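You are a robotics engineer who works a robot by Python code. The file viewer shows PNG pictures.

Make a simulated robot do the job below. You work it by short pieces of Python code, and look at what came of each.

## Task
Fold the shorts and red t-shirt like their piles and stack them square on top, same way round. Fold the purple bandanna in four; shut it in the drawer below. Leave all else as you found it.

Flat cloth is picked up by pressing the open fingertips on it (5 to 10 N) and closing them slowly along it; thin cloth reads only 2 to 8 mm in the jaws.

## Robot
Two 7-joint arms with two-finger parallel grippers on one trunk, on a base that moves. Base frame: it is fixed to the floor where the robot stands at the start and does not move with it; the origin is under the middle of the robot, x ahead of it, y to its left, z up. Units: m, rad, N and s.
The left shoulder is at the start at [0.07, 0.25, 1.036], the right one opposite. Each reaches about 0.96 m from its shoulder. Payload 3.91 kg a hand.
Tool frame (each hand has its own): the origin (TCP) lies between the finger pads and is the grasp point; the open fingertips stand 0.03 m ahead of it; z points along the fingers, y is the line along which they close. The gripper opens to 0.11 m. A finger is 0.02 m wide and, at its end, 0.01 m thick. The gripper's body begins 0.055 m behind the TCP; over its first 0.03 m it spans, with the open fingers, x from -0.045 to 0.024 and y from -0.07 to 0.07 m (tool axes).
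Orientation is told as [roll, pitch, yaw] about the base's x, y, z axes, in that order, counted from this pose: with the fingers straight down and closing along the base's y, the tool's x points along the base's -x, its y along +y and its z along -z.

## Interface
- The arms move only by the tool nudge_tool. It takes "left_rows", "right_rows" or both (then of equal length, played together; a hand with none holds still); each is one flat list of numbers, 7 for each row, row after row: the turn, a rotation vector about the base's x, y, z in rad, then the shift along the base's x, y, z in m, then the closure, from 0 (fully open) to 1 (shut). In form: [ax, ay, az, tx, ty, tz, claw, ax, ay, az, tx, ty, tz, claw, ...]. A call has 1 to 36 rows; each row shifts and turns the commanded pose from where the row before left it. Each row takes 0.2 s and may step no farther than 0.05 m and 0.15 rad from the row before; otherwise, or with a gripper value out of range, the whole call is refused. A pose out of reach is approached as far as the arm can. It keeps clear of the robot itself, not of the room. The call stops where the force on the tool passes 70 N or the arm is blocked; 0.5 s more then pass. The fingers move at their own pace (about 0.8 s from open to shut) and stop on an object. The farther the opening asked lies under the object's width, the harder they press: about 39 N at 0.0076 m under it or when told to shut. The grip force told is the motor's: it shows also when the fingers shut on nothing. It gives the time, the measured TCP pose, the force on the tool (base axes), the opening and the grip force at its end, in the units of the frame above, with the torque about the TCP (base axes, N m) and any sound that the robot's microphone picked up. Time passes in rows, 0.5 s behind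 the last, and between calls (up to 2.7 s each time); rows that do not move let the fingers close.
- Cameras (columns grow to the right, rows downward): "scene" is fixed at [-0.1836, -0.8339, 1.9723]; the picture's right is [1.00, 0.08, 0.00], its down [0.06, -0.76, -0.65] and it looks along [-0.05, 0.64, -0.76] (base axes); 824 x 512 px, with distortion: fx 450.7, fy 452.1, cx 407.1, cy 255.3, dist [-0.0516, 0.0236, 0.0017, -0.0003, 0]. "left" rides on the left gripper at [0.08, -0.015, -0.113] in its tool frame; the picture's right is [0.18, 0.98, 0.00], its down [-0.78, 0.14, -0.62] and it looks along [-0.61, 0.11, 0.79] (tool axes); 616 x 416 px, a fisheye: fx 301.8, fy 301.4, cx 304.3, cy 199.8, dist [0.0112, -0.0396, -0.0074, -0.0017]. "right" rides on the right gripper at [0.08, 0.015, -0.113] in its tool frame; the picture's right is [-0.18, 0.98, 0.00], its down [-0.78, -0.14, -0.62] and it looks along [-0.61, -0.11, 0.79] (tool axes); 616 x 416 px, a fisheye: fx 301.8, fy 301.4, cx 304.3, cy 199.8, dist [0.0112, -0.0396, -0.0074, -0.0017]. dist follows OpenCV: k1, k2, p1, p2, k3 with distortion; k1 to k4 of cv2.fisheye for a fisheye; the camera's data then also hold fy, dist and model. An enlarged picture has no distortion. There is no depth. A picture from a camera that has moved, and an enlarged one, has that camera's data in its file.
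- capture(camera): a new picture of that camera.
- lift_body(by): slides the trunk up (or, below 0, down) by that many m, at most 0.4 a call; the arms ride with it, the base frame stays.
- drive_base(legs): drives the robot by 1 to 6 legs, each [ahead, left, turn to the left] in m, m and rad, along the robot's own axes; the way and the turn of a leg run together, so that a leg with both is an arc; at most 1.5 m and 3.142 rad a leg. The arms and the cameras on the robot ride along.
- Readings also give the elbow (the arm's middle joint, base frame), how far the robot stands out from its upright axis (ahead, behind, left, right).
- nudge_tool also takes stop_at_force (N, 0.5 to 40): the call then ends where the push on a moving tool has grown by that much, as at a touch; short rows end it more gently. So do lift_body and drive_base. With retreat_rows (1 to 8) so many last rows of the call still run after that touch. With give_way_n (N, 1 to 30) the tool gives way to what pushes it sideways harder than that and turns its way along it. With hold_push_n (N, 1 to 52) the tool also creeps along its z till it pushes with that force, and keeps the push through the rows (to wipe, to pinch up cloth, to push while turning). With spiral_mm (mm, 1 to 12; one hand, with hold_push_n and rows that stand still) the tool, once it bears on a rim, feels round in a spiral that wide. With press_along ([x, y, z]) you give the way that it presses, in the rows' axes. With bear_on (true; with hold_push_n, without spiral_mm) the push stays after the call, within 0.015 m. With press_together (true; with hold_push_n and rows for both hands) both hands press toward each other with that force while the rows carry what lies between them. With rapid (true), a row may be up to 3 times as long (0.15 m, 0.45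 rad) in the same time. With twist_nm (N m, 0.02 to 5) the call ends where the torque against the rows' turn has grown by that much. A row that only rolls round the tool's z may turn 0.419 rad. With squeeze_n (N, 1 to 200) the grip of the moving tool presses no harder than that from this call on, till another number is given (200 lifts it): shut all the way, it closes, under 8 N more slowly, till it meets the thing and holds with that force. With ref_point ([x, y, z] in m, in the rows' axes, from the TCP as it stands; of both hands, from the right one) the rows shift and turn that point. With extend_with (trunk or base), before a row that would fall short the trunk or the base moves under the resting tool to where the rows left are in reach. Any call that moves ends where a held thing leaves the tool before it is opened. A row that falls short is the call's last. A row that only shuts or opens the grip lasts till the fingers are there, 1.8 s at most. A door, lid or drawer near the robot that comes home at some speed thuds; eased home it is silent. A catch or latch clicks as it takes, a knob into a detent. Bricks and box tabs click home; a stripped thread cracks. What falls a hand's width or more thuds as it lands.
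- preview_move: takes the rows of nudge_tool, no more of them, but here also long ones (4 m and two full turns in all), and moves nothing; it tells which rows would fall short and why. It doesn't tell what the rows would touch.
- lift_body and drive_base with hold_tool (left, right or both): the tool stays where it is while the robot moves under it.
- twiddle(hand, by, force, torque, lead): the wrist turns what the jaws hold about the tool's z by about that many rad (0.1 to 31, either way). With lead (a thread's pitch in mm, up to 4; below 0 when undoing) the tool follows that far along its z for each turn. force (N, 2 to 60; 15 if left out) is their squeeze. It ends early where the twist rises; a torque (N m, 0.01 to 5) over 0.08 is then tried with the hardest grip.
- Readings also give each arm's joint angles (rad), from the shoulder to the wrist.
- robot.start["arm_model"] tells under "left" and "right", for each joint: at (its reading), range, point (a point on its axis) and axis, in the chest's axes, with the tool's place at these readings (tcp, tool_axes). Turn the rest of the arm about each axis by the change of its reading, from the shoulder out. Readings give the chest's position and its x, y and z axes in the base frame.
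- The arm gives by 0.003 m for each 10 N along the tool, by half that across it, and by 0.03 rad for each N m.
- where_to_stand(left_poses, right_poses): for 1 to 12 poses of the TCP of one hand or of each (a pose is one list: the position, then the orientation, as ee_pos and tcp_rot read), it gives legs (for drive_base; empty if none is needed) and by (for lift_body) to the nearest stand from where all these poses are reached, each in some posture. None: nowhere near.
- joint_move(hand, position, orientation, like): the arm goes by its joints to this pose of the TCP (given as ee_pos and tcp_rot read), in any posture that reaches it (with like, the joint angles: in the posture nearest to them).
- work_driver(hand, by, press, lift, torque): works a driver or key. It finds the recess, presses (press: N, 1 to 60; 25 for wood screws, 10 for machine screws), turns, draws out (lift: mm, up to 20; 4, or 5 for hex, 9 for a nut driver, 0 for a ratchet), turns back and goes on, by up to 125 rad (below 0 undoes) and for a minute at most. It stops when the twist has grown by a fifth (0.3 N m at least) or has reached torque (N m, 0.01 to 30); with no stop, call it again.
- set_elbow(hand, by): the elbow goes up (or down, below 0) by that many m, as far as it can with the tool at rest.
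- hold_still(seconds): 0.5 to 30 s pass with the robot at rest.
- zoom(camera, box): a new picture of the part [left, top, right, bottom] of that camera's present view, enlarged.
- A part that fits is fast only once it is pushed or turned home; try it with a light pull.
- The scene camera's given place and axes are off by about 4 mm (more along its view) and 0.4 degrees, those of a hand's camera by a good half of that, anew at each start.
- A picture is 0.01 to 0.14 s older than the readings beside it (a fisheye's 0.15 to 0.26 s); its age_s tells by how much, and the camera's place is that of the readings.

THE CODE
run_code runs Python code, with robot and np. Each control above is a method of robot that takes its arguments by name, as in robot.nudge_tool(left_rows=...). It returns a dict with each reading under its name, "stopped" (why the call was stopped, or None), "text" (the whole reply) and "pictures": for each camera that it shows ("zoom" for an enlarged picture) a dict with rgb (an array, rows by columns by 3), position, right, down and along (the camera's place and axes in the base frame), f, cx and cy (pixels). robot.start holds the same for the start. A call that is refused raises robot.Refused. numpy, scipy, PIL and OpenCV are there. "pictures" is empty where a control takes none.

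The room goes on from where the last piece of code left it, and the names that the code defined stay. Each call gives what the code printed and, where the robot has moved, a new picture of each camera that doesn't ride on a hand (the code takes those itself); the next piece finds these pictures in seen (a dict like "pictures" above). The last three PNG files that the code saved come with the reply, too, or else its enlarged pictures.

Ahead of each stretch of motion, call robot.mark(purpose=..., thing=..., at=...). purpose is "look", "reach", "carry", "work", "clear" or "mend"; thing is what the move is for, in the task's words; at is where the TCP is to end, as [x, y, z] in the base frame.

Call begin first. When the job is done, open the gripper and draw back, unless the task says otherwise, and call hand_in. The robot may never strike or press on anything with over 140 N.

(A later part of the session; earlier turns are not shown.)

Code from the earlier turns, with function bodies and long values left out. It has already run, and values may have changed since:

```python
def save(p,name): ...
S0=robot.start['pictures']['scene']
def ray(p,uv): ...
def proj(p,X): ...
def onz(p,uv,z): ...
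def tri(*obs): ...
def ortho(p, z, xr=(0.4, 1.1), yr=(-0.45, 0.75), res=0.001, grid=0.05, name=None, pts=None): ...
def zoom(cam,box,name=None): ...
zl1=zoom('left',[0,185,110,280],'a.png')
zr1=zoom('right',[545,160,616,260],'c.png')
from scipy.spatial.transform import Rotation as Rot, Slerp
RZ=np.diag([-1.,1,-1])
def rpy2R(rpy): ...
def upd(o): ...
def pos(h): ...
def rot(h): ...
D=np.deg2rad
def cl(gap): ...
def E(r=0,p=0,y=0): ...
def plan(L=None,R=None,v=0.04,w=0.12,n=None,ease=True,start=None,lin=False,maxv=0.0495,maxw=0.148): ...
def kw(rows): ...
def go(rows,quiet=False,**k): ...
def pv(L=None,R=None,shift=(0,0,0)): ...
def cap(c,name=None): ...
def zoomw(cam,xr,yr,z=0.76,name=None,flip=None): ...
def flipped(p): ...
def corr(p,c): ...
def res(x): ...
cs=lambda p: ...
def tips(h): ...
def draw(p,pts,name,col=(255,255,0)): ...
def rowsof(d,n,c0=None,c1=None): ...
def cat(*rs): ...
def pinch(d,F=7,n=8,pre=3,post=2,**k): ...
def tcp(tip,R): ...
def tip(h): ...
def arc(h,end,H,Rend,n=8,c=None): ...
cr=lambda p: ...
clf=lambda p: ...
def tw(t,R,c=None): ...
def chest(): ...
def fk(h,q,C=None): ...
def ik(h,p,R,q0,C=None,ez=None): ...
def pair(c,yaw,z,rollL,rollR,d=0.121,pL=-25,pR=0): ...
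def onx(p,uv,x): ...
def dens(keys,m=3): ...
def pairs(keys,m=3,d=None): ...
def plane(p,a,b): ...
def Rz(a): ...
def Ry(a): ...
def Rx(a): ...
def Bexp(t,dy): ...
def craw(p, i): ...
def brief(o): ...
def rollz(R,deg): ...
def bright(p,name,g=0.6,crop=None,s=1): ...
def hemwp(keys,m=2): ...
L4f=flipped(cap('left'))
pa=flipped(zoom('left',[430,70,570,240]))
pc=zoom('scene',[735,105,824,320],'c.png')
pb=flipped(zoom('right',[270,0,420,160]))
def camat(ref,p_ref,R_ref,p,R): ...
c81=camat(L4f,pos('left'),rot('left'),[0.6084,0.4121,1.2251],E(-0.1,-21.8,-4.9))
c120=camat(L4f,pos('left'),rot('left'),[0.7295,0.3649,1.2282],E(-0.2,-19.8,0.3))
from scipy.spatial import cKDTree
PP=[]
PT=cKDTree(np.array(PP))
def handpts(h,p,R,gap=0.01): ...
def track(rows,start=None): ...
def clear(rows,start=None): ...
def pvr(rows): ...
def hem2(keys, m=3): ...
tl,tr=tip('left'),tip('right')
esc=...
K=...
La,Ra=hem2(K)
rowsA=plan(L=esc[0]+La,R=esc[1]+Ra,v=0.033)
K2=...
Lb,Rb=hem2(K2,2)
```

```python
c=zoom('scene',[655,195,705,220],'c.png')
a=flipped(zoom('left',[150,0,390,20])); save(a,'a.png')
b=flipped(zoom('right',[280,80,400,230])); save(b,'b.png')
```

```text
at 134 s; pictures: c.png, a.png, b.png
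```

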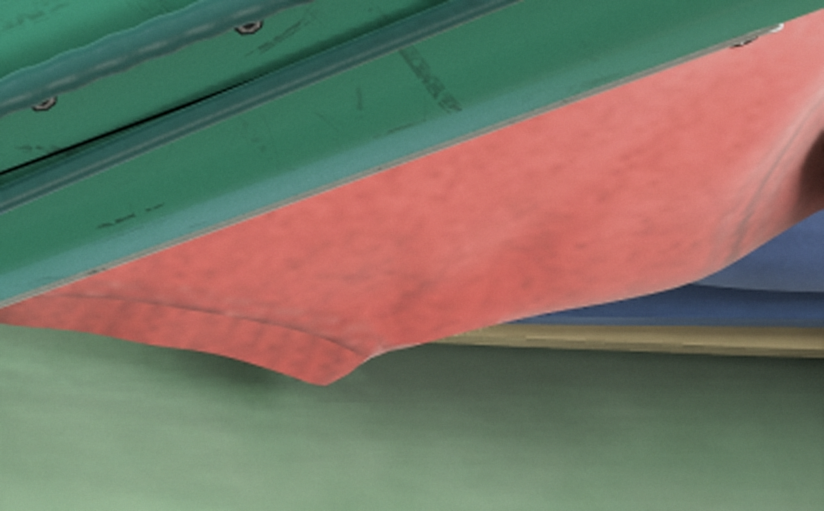

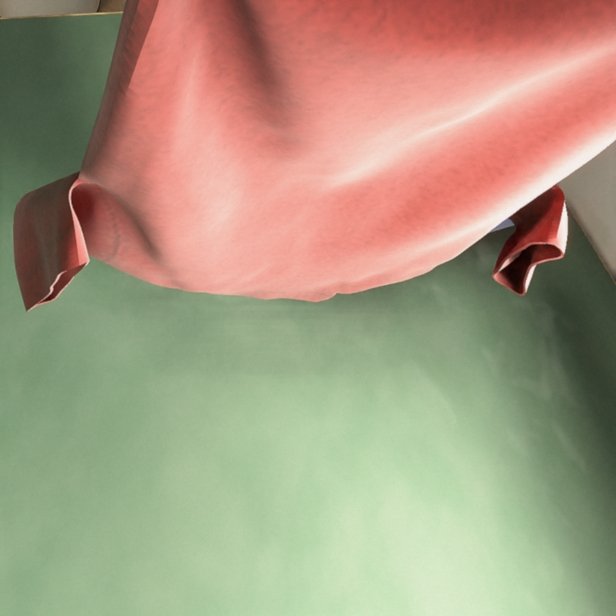

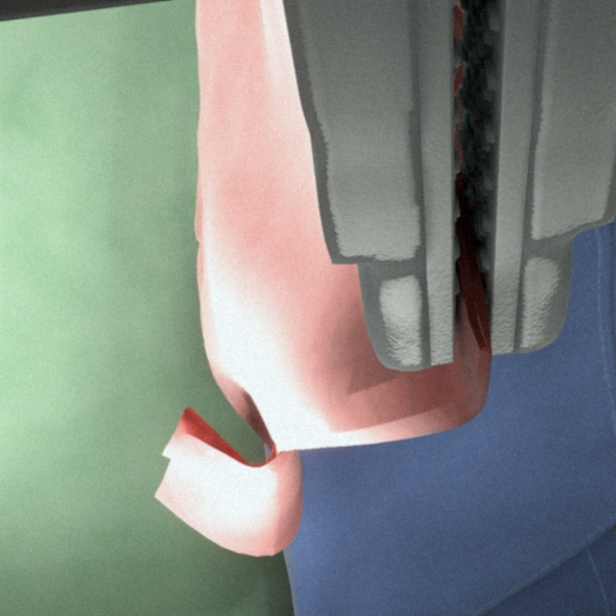

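```python
def hem3(keys,m=2,sep=0.243):
    L=[];R=[]
    for cx,cy,z,tL,lL,wL,tR,lR in dens(keys,m):
        u=np.array([-sep/2,0,0]); c_=np.array([cx,cy,z])
        L.append(tw(c_+u,Rz(90)*Ry(tL)*Rx(lL)*Rz(wL))); R.append(tw(c_-u,Rz(90)*Ry(tR)*E(0,lR,90)))
    return L,R
def laykeys(tL,lL,wL,cx=0.685):
    return [[0.68,0.475,1.125,-12,-15,-18,-12,26],[cx,0.455,1.097,-12,-14,-18,-14,26],[cx,0.39,1.062,-12+(tL+12)*.25,-15+(lL+15)*.25,-20,-16,26],[cx,0.27,0.947,-12+(tL+12)*.55,-15+(lL+15)*.55,-24,-20,26],[cx,0.16,0.837,-12+(tL+12)*.85,-15+(lL+15)*.85,wL,-24,24],[cx,0.092,0.762,tL,lL,wL,-28,20]]
for v in((0,0,-28),(10,0,-28),(15,-10,-28),(-10,8,-28)):
    Lb,Rb=hem3(laykeys(*v)); print(v); pvr(plan(L=Lb,R=Rb,v=0.03))
```

```text
(0, 0, -28)
20 rows: every row is in reach
left panel min 0.234 at row 16 (last 0.240); body over table 0.103
right panel min 0.028 at row 11 (last 0.054); body over table 0.046
(10, 0, -28)
20 rows: every row is in reach
left panel min 0.237 at row 16 (last 0.244); body over table 0.091
right panel min 0.028 at row 11 (last 0.054); body over table 0.046
(15, -10, -28)
20 rows: left hand would fall short: row 17, 18, 19, 20 (row 17: the arm would meet the robot's body; short by 0.007 m and 0.0 rad; another posture of the arm reaches the last pose; with extend_with the robot looks for a place from which the rows are in reach)
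left panel min 0.259 at row 9 (last 0.284); body over table 0.075
right panel min 0.028 at row 11 (last 0.054); body over table 0.046
(-10, 8, -28)
20 rows: left hand would fall short: row 19, 20 (row 19: joint 2 at its end (1 is at the shoulder); short by 0.023 m and 0.017 rad; no clear posture reaches the last pose from here; it does with the base -0.071 m ahead and -0.071 to the left; it does with the tool turned by [-0.244, -0.087, 0.017] rad about the base axes; with extend_with the robot looks for a place from which the rows are in reach)
left panel min 0.206 at row 17 (last 0.210); body over table 0.084
right panel min 0.028 at row 11 (last 0.054); body over table 0.046
at 134 s; pictures: scene
```

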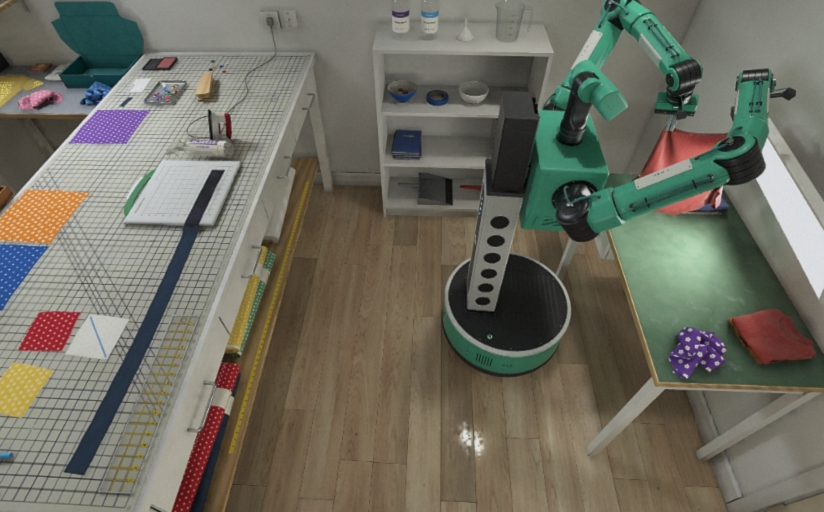

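```python
K=[[0.68,0.475,1.125,-12,-15,-18,-12,26],[0.68,0.457,1.098,-12,-14,-18,-14,28],[0.68,0.39,1.064,-8,-11,-20,-16,31],[0.68,0.27,0.949,-3,-6,-24,-18,33],[0.68,0.16,0.838,1,-2,-28,-19,29],[0.68,0.088,0.760,4,0,-28,-20,24]]
Lb,Rb=hem3(K); rows=plan(L=Lb,R=Rb,v=0.028)
if pvr(rows):
    robot.mark(purpose='work',thing='red t-shirt',at=Rb[-1][0].tolist())
    o=go(rows)
    c=zoom('scene',[615,190,765,310],'c.png'); cap('left','l.png'); cap('right','r.png')
```

```text
21 rows: every row is in reach
left panel min 0.239 at row 17 (last 0.247); body over table 0.097
right panel min 0.054 at row 12 (last 0.068); body over table 0.053
t 139.7 stop=None
 L p=[0.5586, 0.0901, 0.7908] rpy=[-1.8, 3.5, 61.8] F=[0.1, -0.3, -0.4] gap=0.0020 gf=39.1 elb=[0.58, 0.45, 1.11] q=[1.79, -0.4, -1.92, 1.4, 1.86, -1.12, 2.79]
 R p=[0.7895, 0.078, 0.7854] rpy=[-21.5, 22.6, 171.3] F=[0.1, 0.7, -0.8] gap=0.0029 gf=9.4 elb=[0.45, -0.21, 1.08] q=[1.8, 1.02, -2.12, 1.84, 1.49, -0.68, -2.22]
 left joints allow a turn about the tool's z of: [5.76, -0.175] | right joints allow a turn about the tool's z of: [5.236, -0.698] | stops so far: 2, the hardest at 82 N
at 140 s; pictures: scene, c.png, l.png, r.png
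```

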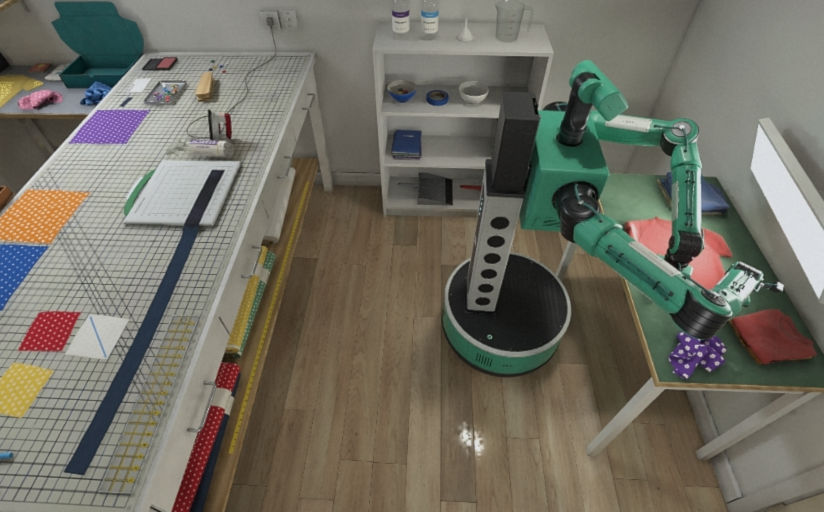

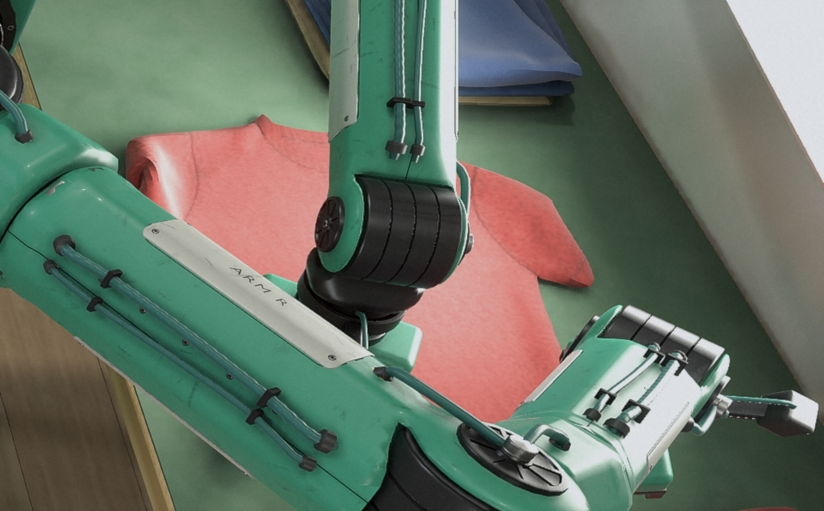

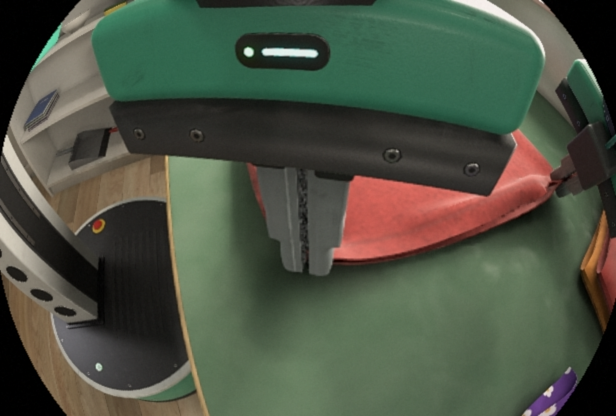

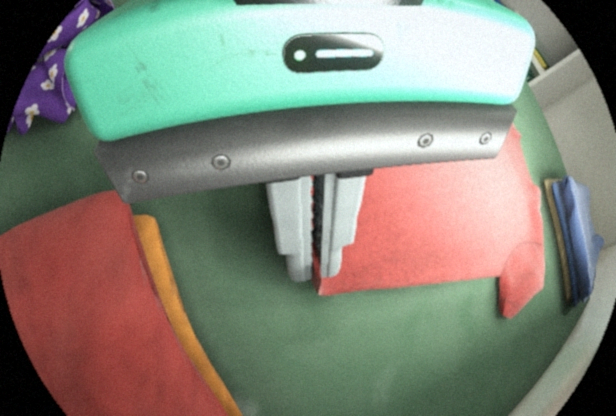

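```python
g=cl(0.03); r1=rowsof({'left':[0,0,0],'right':[0,0,0]},1,g,g); st={h:(pos(h),rot(h),g) for h in r1}
tl,tr=tip('left'),tip('right')
Lw=[tw(tl+[0,-0.002,0.04],rot('left')),tw([0.59,0.20,0.90],E(0,0,70),cl(0.04)),tw([0.64,0.35,0.93],E(0,0,85),cl(0.04))]
Rw=[tw(tr+[-0.004,-0.014,0.036],rot('right')),tw([0.76,0.07,0.88],E(-10,10,140),cl(0.04)),tw([0.70,0.075,0.93],E(0,0,100),cl(0.04))]
rows=cat(r1,plan(L=Lw,R=Rw,v=0.035,w=0.135,start=st))
if pvr(rows):
    robot.mark(purpose='clear',thing='red t-shirt',at=Rw[-1][0].tolist())
    o=go(rows)
    c=zoom('scene',[615,190,765,310],'c.png'); L5=cap('left','l.png'); R5=cap('right','r.png')
```

```text
15 rows: every row is in reach
left panel min 0.165 at row 15 (last 0.165); body over table 0.098
right panel min 0.058 at row 5 (last 0.085); body over table 0.053
t 143.5 stop=None
 L p=[0.6403, 0.3494, 0.9595] rpy=[0.0, -0.1, 85.1] F=[0.3, -0.8, 0.0] gap=0.0403 gf=0.0 elb=[0.58, 0.71, 1.22] q=[2.08, 0.26, -1.83, 1.83, 2.02, -1.35, 2.94]
 R p=[0.6999, 0.0758, 0.9601] rpy=[-0.2, -0.1, 100.1] F=[0.2, -0.1, 0.1] gap=0.0403 gf=0.0 elb=[0.43, -0.19, 1.18] q=[2.2, 0.94, -2.08, 1.9, 1.91, -1.47, -0.9]
 left joints allow a turn about the tool's z of: [5.934, -0.698] | right joints allow a turn about the tool's z of: [4.014, -2.094] | stops so far: 2, the hardest at 82 N
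at 144 s; pictures: scene, c.png, l.png, r.png
```

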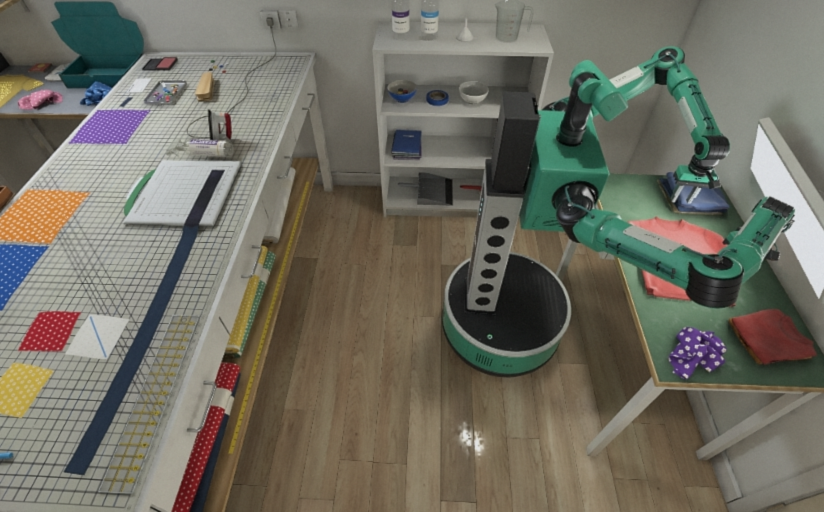

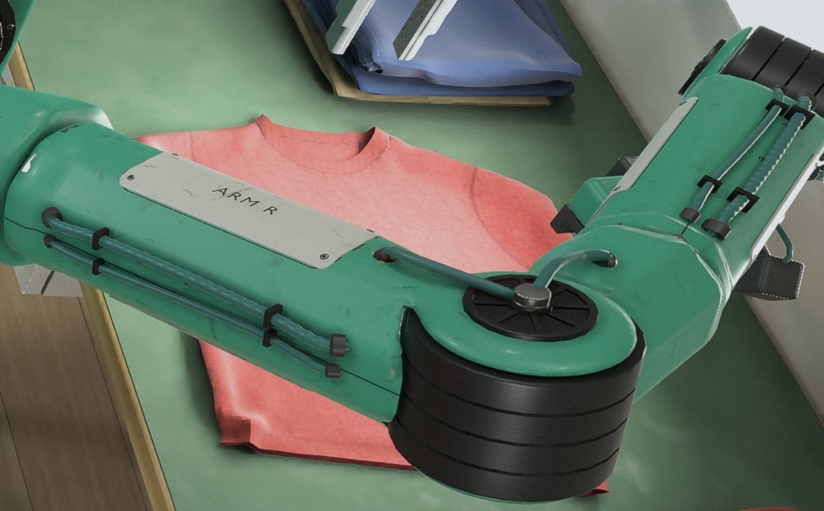

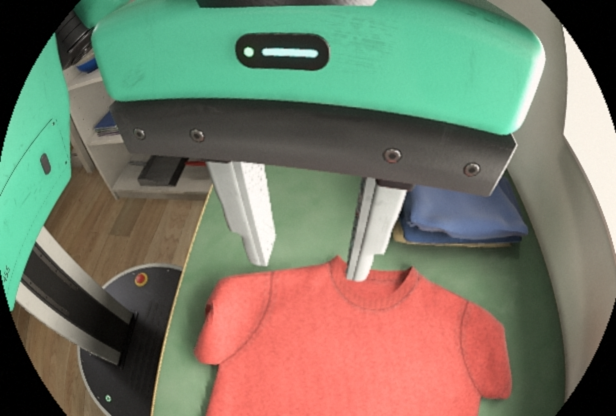

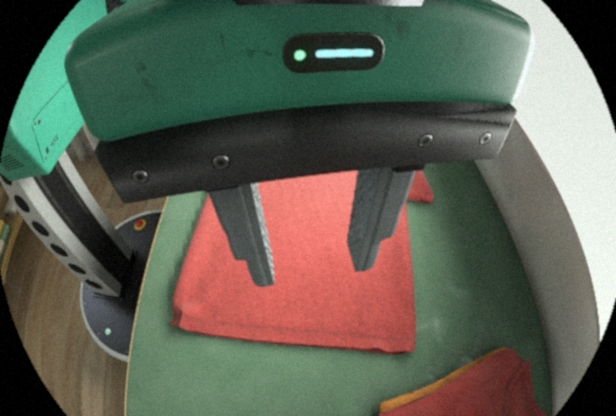

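```python
a=flipped(zoom('left',[95,0,430,170])); b=flipped(zoom('right',[175,55,450,255]))
ortho(a,0.747,xr=(0.45,0.95),yr=(0.2,0.5),res=0.0006,name='a.png')
ortho(b,0.747,xr=(0.45,0.95),yr=(0.03,0.35),res=0.0006,name='b.png')
ortho(cs(c),0.747,xr=(0.45,0.95),yr=(0.03,0.5),res=0.0007,name='c.png');
```

```text
at 144 s; pictures: a.png, b.png, c.png
```

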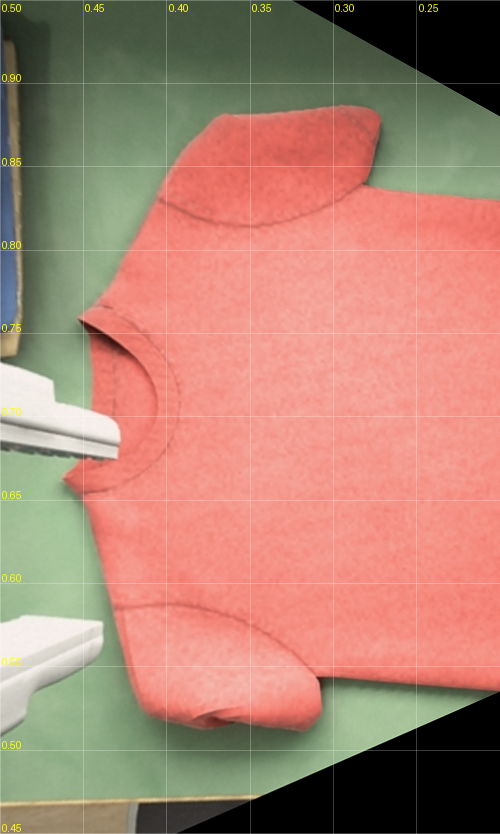

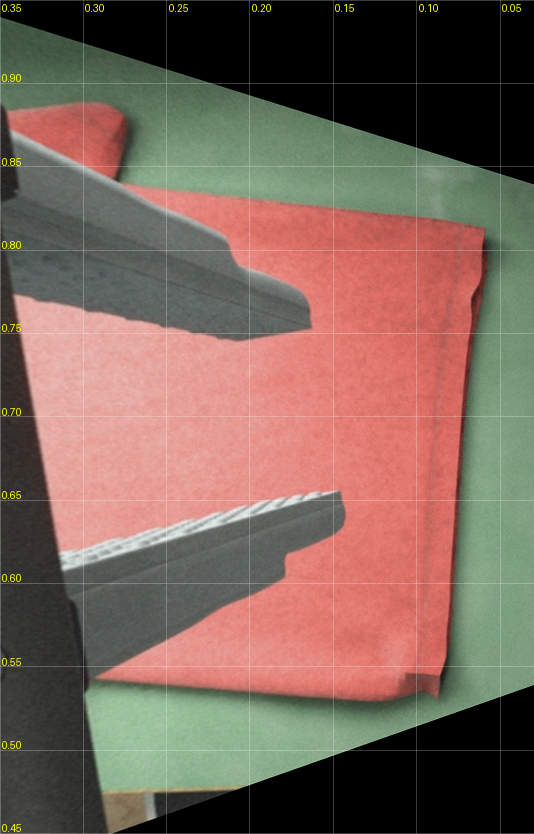

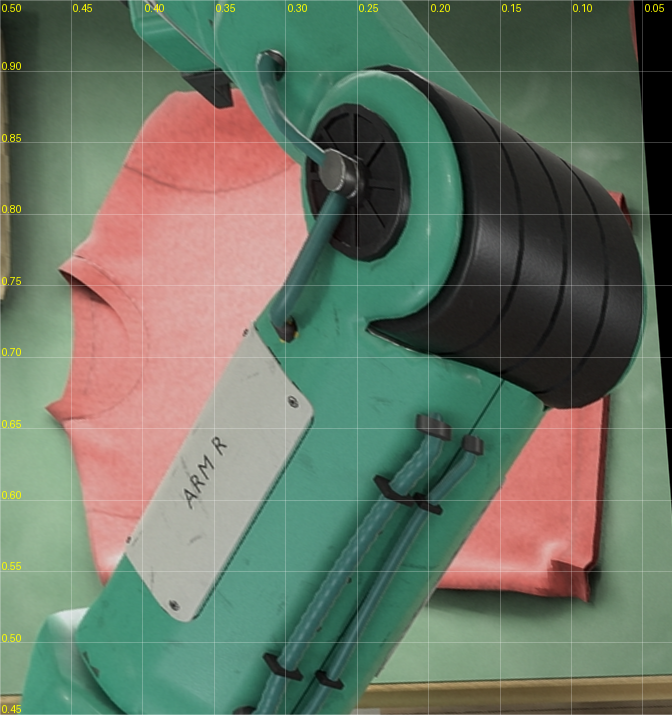

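```python
s1=flipped(zoom('left',[340,40,435,150])); save(s1,'d.png')
s2=flipped(zoom('left',[95,5,170,125])); save(s2,'e.png')
tp=zoom('scene',[725,298,824,372]); ortho(cs(tp),0.777,xr=(0.72,1.02),yr=(-0.20,0.10),res=0.0005,name='f.png');
```

```text
at 144 s; pictures: d.png, e.png, f.png
```

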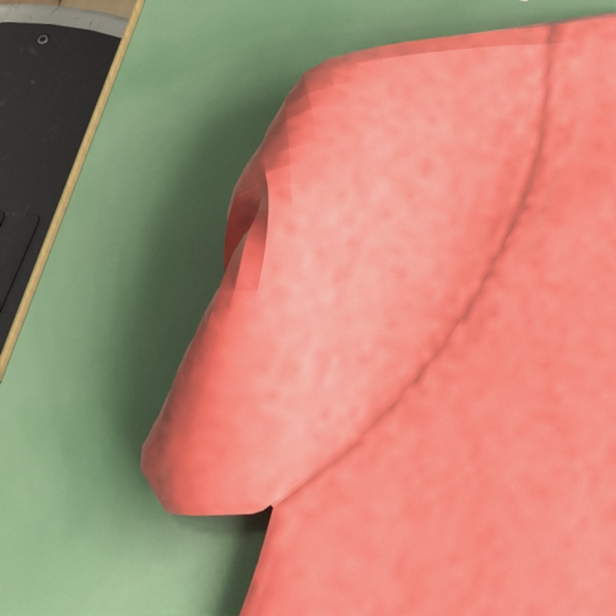

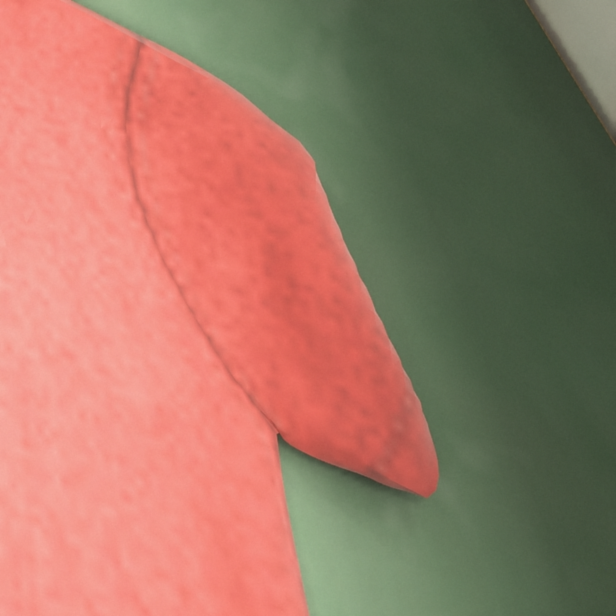

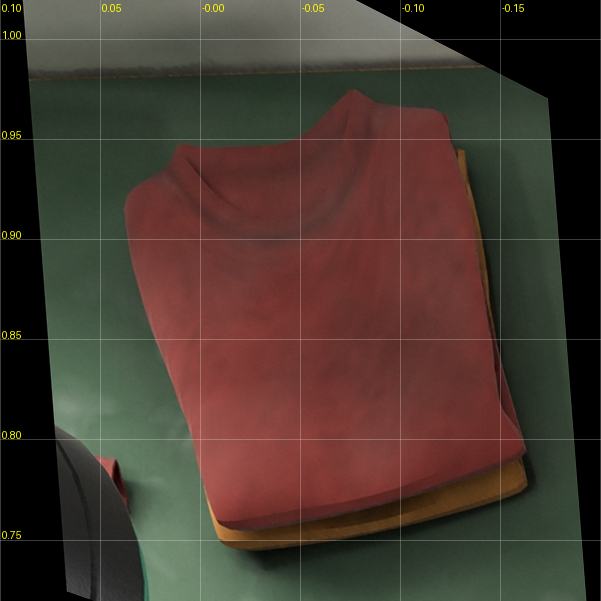

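```python
O=np.array([0.667,0.073]); ua=np.array([0.110,0.994]); na=np.array([0.994,-0.110])
def SP(s,n,z): return np.r_[O+s*ua+n*na,z]
def RS(tilt,yaw=83.7): return Rot.from_rotvec(np.r_[ua,0]*D(tilt))*Rz(yaw)   # tilt>0: fingers point toward the robot
print(RS(10).apply([0,0,-1.]))
g=cl(0.04)
Lw=[tw(SP(0.33,0.065,0.82),RS(0,82),g),tw(SP(0.343,0.083,0.765),RS(0,82),g)]
Rw=[tw(SP(0.015,0.075,0.82),RS(0,88),g),tw(SP(0.02,0.083,0.765),RS(0),g)]
rows=plan(L=Lw,R=Rw,v=0.035)
if pvr(rows):
    robot.mark(purpose='reach',thing='red t-shirt',at=SP(0.02,0.083,0.772).tolist())
    o=go(rows)
    for h,n in(('left','a.png'),('right','b.png')):
        p=pos(h); q=zoomw(h,(p[0]-0.06,p[0]+0.06),(p[1]-0.04,p[1]+0.05),0.75); t2=tips(h); t2[:,2]=0.746; draw(q,t2,n)
```

```text
[-0.17260617  0.01910129 -0.98480569]
9 rows: every row is in reach
left panel min 0.049 at row 7 (last 0.051); body over table 0.106
right panel min 0.049 at row 5 (last 0.060); body over table 0.106
t 145.8 stop=None
 L p=[0.7869, 0.4051, 0.7945] rpy=[0.0, 0.0, 82.2] F=[0.2, -0.5, -0.2] gap=0.0403 gf=0.0 elb=[0.62, 0.71, 1.11] q=[1.77, 0.27, -2.0, 1.48, 1.8, -1.22, 2.57]
 R p=[0.7513, 0.0834, 0.7948] rpy=[0.4, -0.1, 83.5] F=[0.0, 0.1, 0.0] gap=0.0403 gf=0.0 elb=[0.5, -0.16, 1.12] q=[1.88, 0.83, -2.14, 1.75, 1.72, -1.21, -0.63]
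 left joints allow a turn about the tool's z of: [5.585, -0.698] | right joints allow a turn about the tool's z of: [3.665, -2.269] | stops so far: 2, the hardest at 82 N
at 146 s; pictures: scene, a.png, b.png
```

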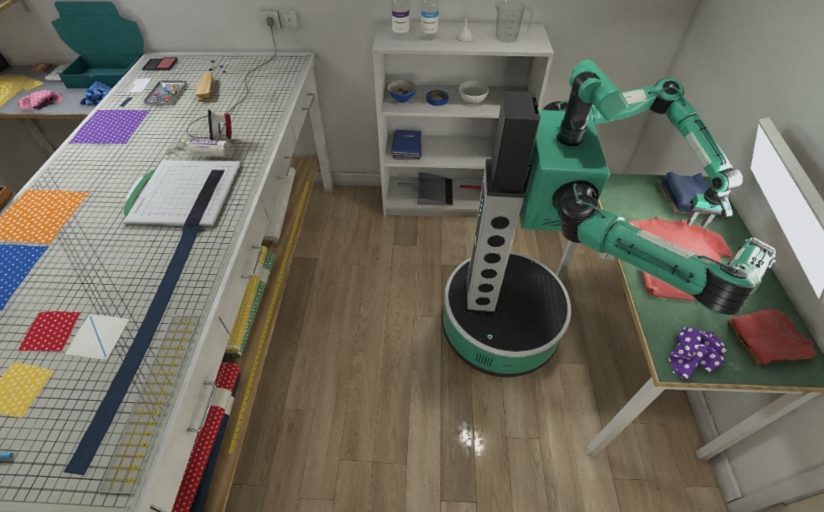

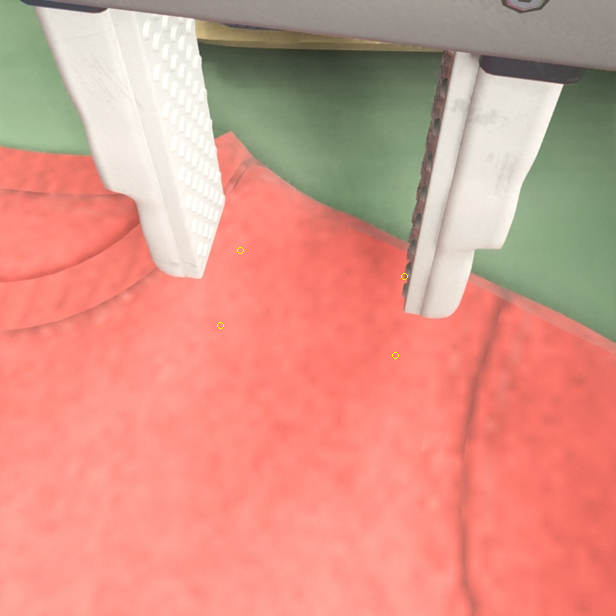

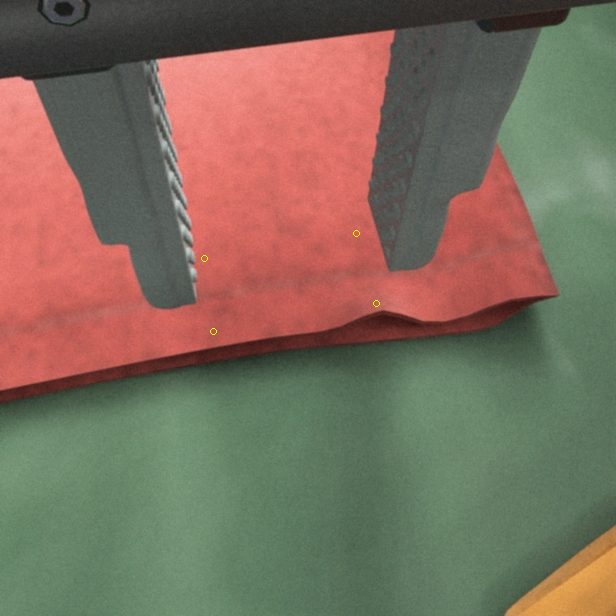

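```python
o=go(rowsof({'left':[0,0,-0.028],'right':[0,0.002,-0.028]},6),stop_at_force=4)
d=np.r_[-0.016*na,0]
o=pinch({'left':d,'right':d},F=7,n=7,pre=3,post=2)
for h,n in(('left','a.png'),('right','b.png')):
    p=pos(h); q=zoomw(h,(p[0]-0.06,p[0]+0.08),(p[1]-0.05,p[1]+0.05),0.75,n)
```

```text
t 147.7 stop=stopped in row 6 (right hand): the force on the tool changed by as much as was asked; the commanded pose now lies on the row's line, as far along as the tool got
 L p=[0.7872, 0.405, 0.7708] rpy=[0.2, -0.1, 82.2] F=[0.2, -0.5, -0.3] gap=0.0394 gf=0.1 elb=[0.62, 0.71, 1.1] q=[1.74, 0.26, -2.03, 1.46, 1.79, -1.18, 2.57]
 R p=[0.7526, 0.0851, 0.7722] rpy=[0.4, -0.1, 83.6] F=[-0.6, -0.2, 1.2] gap=0.0363 gf=0.3 elb=[0.51, -0.16, 1.1] q=[1.83, 0.82, -2.14, 1.74, 1.7, -1.18, -0.62]
 left joints allow a turn about the tool's z of: [5.585, -0.698] | right joints allow a turn about the tool's z of: [3.665, -2.269] | stops so far: 2, the hardest at 82 N | stopped in row 6 (right hand): the force on the tool changed by as much as was asked; the commanded pose now lies on the row's line, as far along as the tool got
t 150.3 stop=None
 L p=[0.7726, 0.4072, 0.7686] rpy=[-0.1, 0.4, 82.3] F=[2.6, -2.0, 7.8] gap=0.0031 gf=39.6 elb=[0.62, 0.72, 1.1] q=[1.74, 0.28, -2.03, 1.52, 1.77, -1.17, 2.61]
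 R p=[0.7374, 0.088, 0.7716] rpy=[-0.2, -0.2, 83.7] F=[2.3, 0.5, 6.1] gap=0.0048 gf=4.0 elb=[0.5, -0.16, 1.1] q=[1.84, 0.84, -2.14, 1.8, 1.66, -1.17, -0.58]
 left_mean force: [2.42, -1.43, 6.9] | right_mean force: [2.39, 0.09, 6.67] | left joints allow a turn about the tool's z of: [5.585, -0.349] | right joints allow a turn about the tool's z of: [3.665, -2.269] | stops so far: 2, the hardest at 82 N
at 150 s; pictures: scene, a.png, b.png
```

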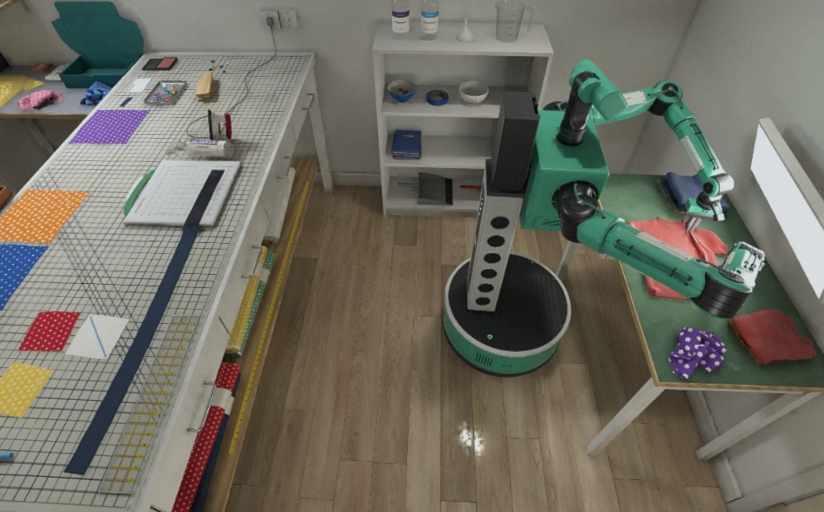

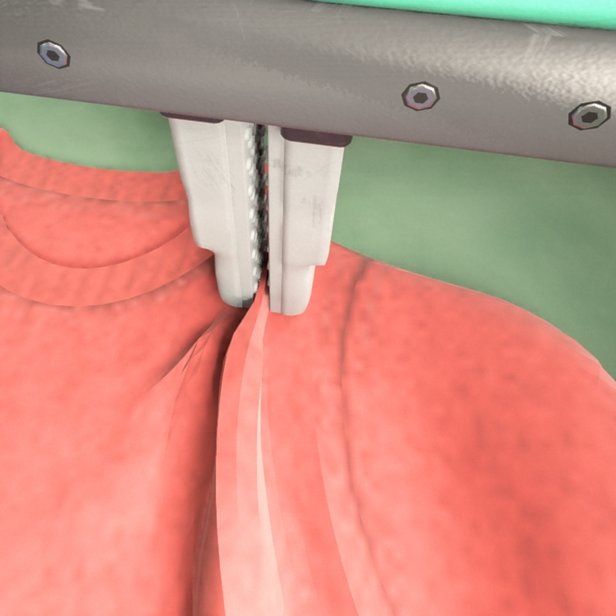

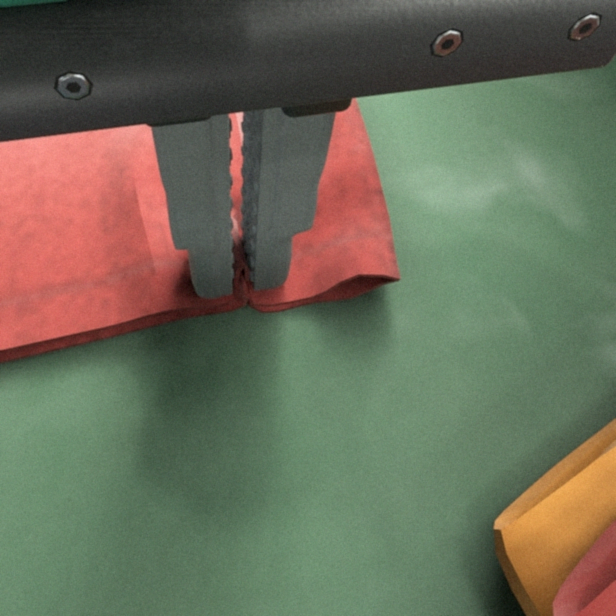

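```python
def sn(p): return np.array([(p[:2]-O)@ua,(p[:2]-O)@na,p[2]])
sl_,sr_=sn(tip('left')),sn(tip('right')); print(sl_,sr_)
def side(keysL,keysR,sL,sR,yl=82):
    return [tw(SP(sL,n,z),RS(t,yl)) for n,z,t in keysL],[tw(SP(sR,n,z),RS(t)) for n,z,t in keysR]
sL,sR=sl_[0]+0.002,sr_[0]-0.002
Lw,Rw=side([(0.062,0.765,0),(0.02,0.825,3),(-0.03,0.868,8)],[(0.062,0.765,0),(0.025,0.818,3),(-0.015,0.85,8)],sL,sR)
rows=plan(L=Lw,R=Rw,v=0.022)
if pvr(rows):
    robot.mark(purpose='work',thing='red t-shirt',at=Rw[-1][0].tolist())
    o=go(rows,squeeze_n=35)
    c=zoom('scene',[615,190,765,310],'c.png'); cap('left','l.png'); cap('right','r.png')
```

```text
[0.34359938 0.06825922 0.73860079] [0.02277405 0.06841756 0.74160037]
9 rows: every row is in reach
left panel min 0.070 at row 2 (last 0.102); body over table 0.088
right panel min 0.080 at row 2 (last 0.100); body over table 0.090
t 153.3 stop=None
 L p=[0.6779, 0.4194, 0.8943] rpy=[8.1, 0.1, 81.8] F=[0.1, -0.8, -0.4] gap=0.0031 gf=38.6 elb=[0.59, 0.76, 1.17] q=[1.94, 0.39, -1.91, 1.78, 2.0, -1.38, 2.7]
 R p=[0.657, 0.0932, 0.8761] rpy=[8.4, 0.3, 83.8] F=[0.2, 0.4, -0.1] gap=0.0033 gf=38.1 elb=[0.45, -0.19, 1.14] q=[2.02, 0.95, -2.07, 1.99, 1.88, -1.44, -0.54]
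 left joints allow a turn about the tool's z of: [5.76, -0.698] | right joints allow a turn about the tool's z of: [3.665, -2.443] | stops so far: 2, the hardest at 82 N
at 153 s; pictures: scene, c.png, l.png, r.png
```

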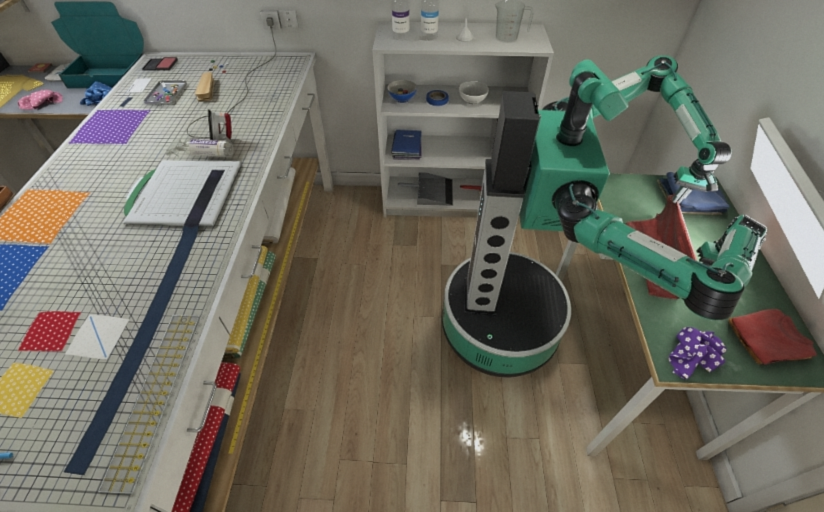

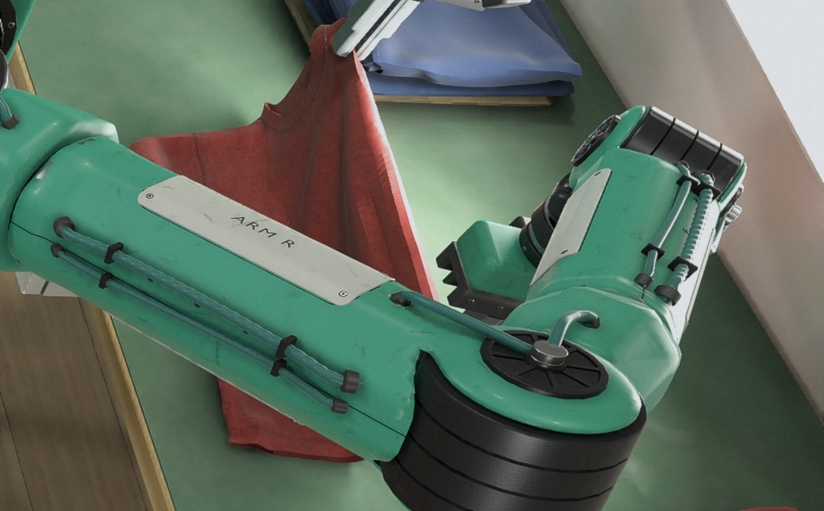

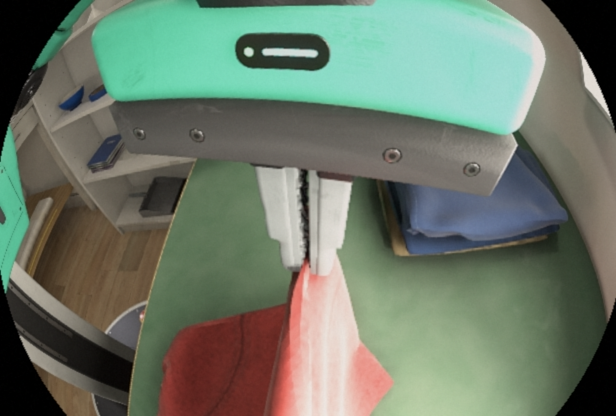

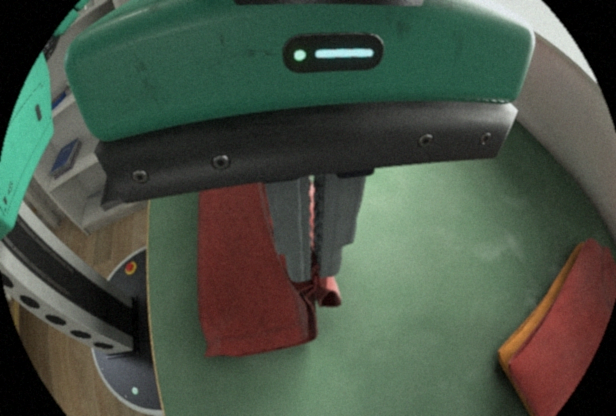

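```python
a=flipped(zoom('left',[200,0,360,150])); save(a,'a.png')
b=flipped(zoom('right',[240,60,400,220])); save(b,'b.png')
L6f=flipped(cap('left'))
for z in(0.745,0.765,0.785): X=onz(L6f,(392,382),z)[0]; print(z,sn(X).round(3),np.linalg.norm(X-tip('left')).round(3))
```

```text
0.745 [0.299 0.027 0.745] 0.141
0.765 [0.296 0.025 0.765] 0.125
0.785 [0.294 0.023 0.785] 0.109
at 153 s; pictures: a.png, b.png
```

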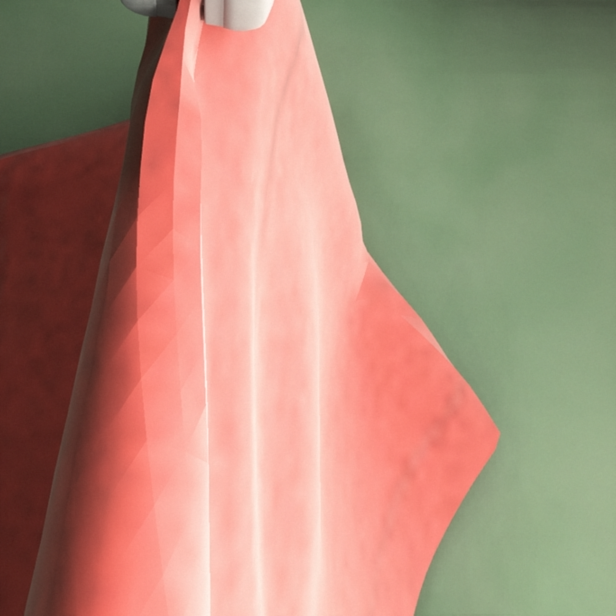

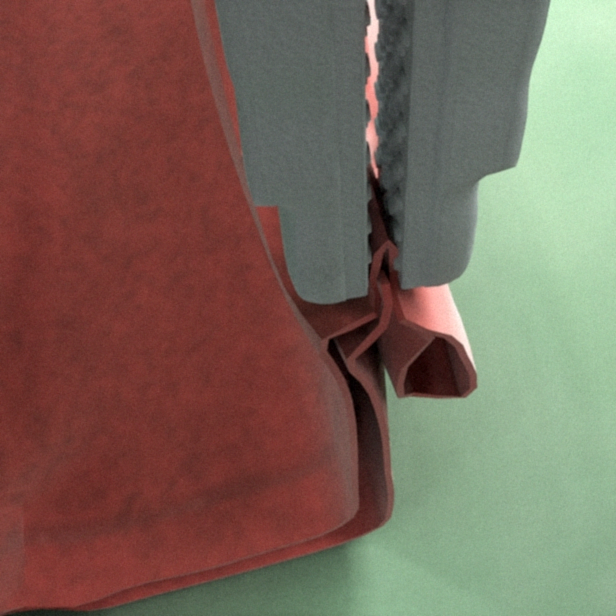

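```python
KL=[(-0.085,0.872,16),(-0.098,0.848,24),(-0.045,0.828,28),(0.01,0.792,26),(0.045,0.771,18),(0.069,0.757,13)]
KR=[(-0.06,0.853,16),(-0.072,0.835,24),(-0.03,0.805,28),(0.015,0.777,26),(0.047,0.767,18),(0.069,0.757,13)]
Lw,Rw=side(KL,KR,sL,sR)
rows=plan(L=Lw,R=Rw,v=0.018,w=0.1)
if pvr(rows):
    robot.mark(purpose='work',thing='red t-shirt',at=Rw[-1][0].tolist())
    o=go(rows)
    c=zoom('scene',[615,190,765,310],'c.png'); cap('left','l.png'); cap('right','r.png')
```

```text
17 rows: every row is in reach
left panel min 0.021 at row 17 (last 0.021); body over table 0.079
right panel min 0.031 at row 17 (last 0.031); body over table 0.079
t 157.3 stop=None
 L p=[0.7795, 0.4086, 0.7859] rpy=[13.0, 0.1, 82.0] F=[-0.2, -0.3, -0.3] gap=0.0031 gf=39.1 elb=[0.62, 0.7, 1.09] q=[1.72, 0.23, -1.99, 1.33, 1.99, -1.38, 2.43]
 R p=[0.7437, 0.0859, 0.7861] rpy=[13.1, 0.0, 83.5] F=[0.2, 0.2, 0.1] gap=0.0033 gf=37.4 elb=[0.52, -0.14, 1.1] q=[1.82, 0.78, -2.12, 1.62, 1.92, -1.35, -0.75]
 left joints allow a turn about the tool's z of: [5.411, -0.873] | right joints allow a turn about the tool's z of: [3.84, -2.269] | stops so far: 2, the hardest at 82 N
at 157 s; pictures: scene, c.png, l.png, r.png
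```

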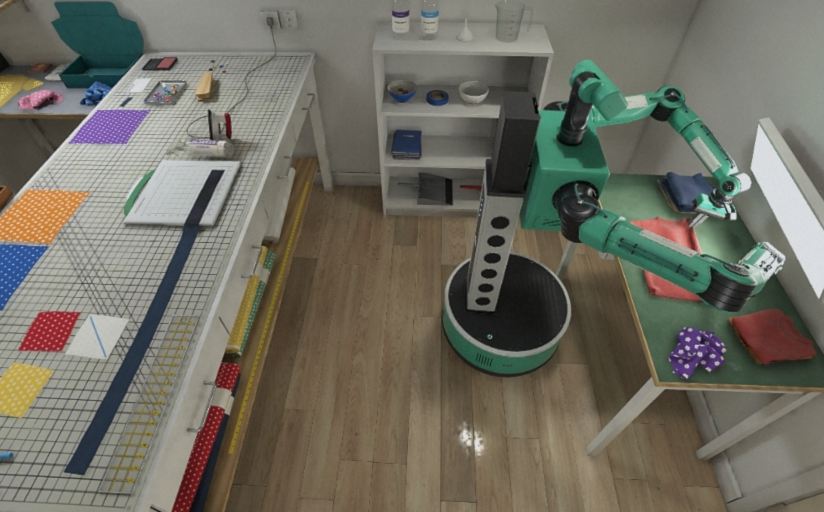

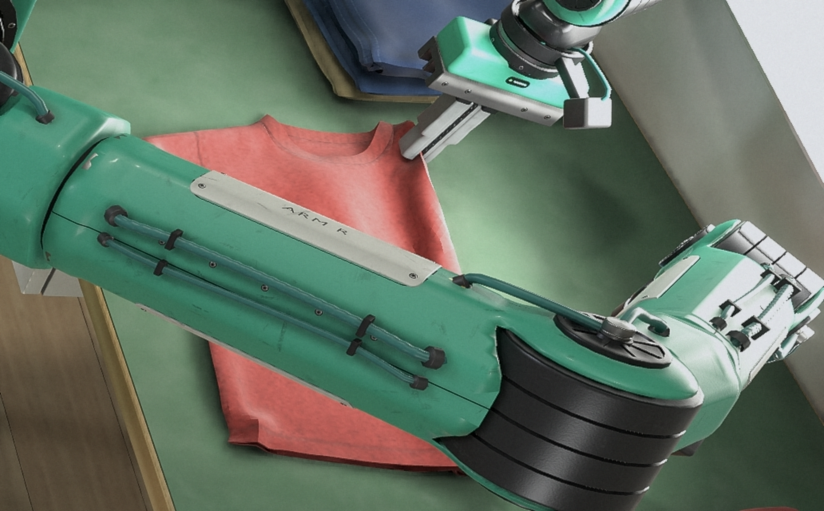

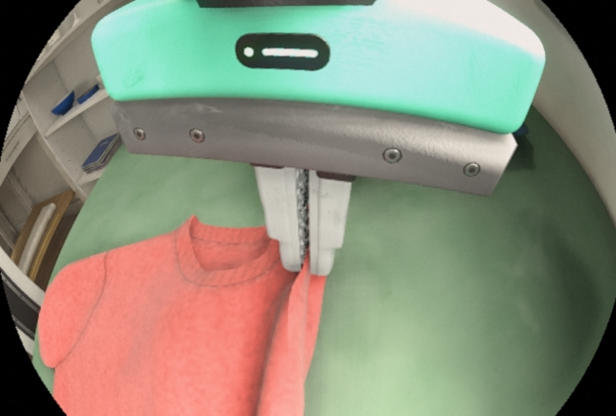

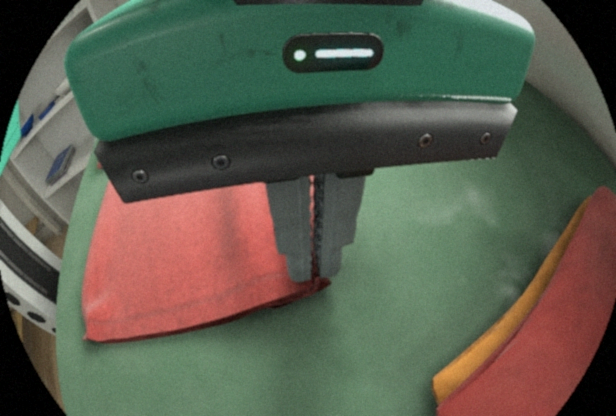

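```python
g=cl(0.03)
Lw=[tw(SP(sL,0.076,0.757),RS(10,82),cl(0.022)),tw(SP(sL,0.084,0.762),RS(6,82),g),tw(SP(sL,0.06,0.82),RS(2,82),cl(0.04)),tw(SP(0.33,-0.04,0.86),RS(0,80),cl(0.04))]
Rw=[tw(SP(sR,0.076,0.757),RS(10),cl(0.022)),tw(SP(sR,0.084,0.762),RS(6),g),tw(SP(sR,0.06,0.82),RS(2),cl(0.04)),tw(SP(0.02,-0.04,0.86),RS(0),cl(0.04))]
r1=plan(L=Lw[:2],R=Rw[:2],n=3,ease=False); st={'left':(Lw[1][0],Lw[1][1],g),'right':(Rw[1][0],Rw[1][1],g)}
rows=cat(r1,plan(L=Lw[2:],R=Rw[2:],v=0.03,start=st))
if pvr(rows):
    robot.mark(purpose='reach',thing='red t-shirt',at=SP(0.02,-0.083,0.772).tolist())
    o=go(rows)
    c=zoom('scene',[615,190,765,310],'c.png')
    a=flipped(zoom('left',[75,0,450,200])); b=flipped(zoom('right',[175,30,470,255]))
    ortho(a,0.749,xr=(0.47,0.85),yr=(0.25,0.5),res=0.0005,name='a.png'); ortho(b,0.749,xr=(0.47,0.85),yr=(0.03,0.28),res=0.0005,name='b.png')
```

```text
11 rows: every row is in reach
left panel min 0.024 at row 1 (last 0.143); body over table 0.082
right panel min 0.033 at row 1 (last 0.153); body over table 0.082
t 159.9 stop=None
 L p=[0.6639, 0.4054, 0.8903] rpy=[0.0, 0.1, 79.9] F=[0.2, -0.4, -0.2] gap=0.0400 gf=0.0 elb=[0.58, 0.75, 1.19] q=[1.99, 0.37, -1.94, 1.89, 1.88, -1.26, 2.8]
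 R p=[0.6296, 0.0969, 0.8897] rpy=[0.1, -0.2, 83.9] F=[-0.3, -0.2, -0.2] gap=0.0403 gf=0.1 elb=[0.42, -0.21, 1.15] q=[2.11, 1.02, -2.1, 2.16, 1.77, -1.38, -0.43]
 left joints allow a turn about the tool's z of: [5.76, -0.698] | right joints allow a turn about the tool's z of: [3.491, -2.618] | stops so far: 2, the hardest at 82 N
at 160 s; pictures: scene, c.png, a.png, b.png
```

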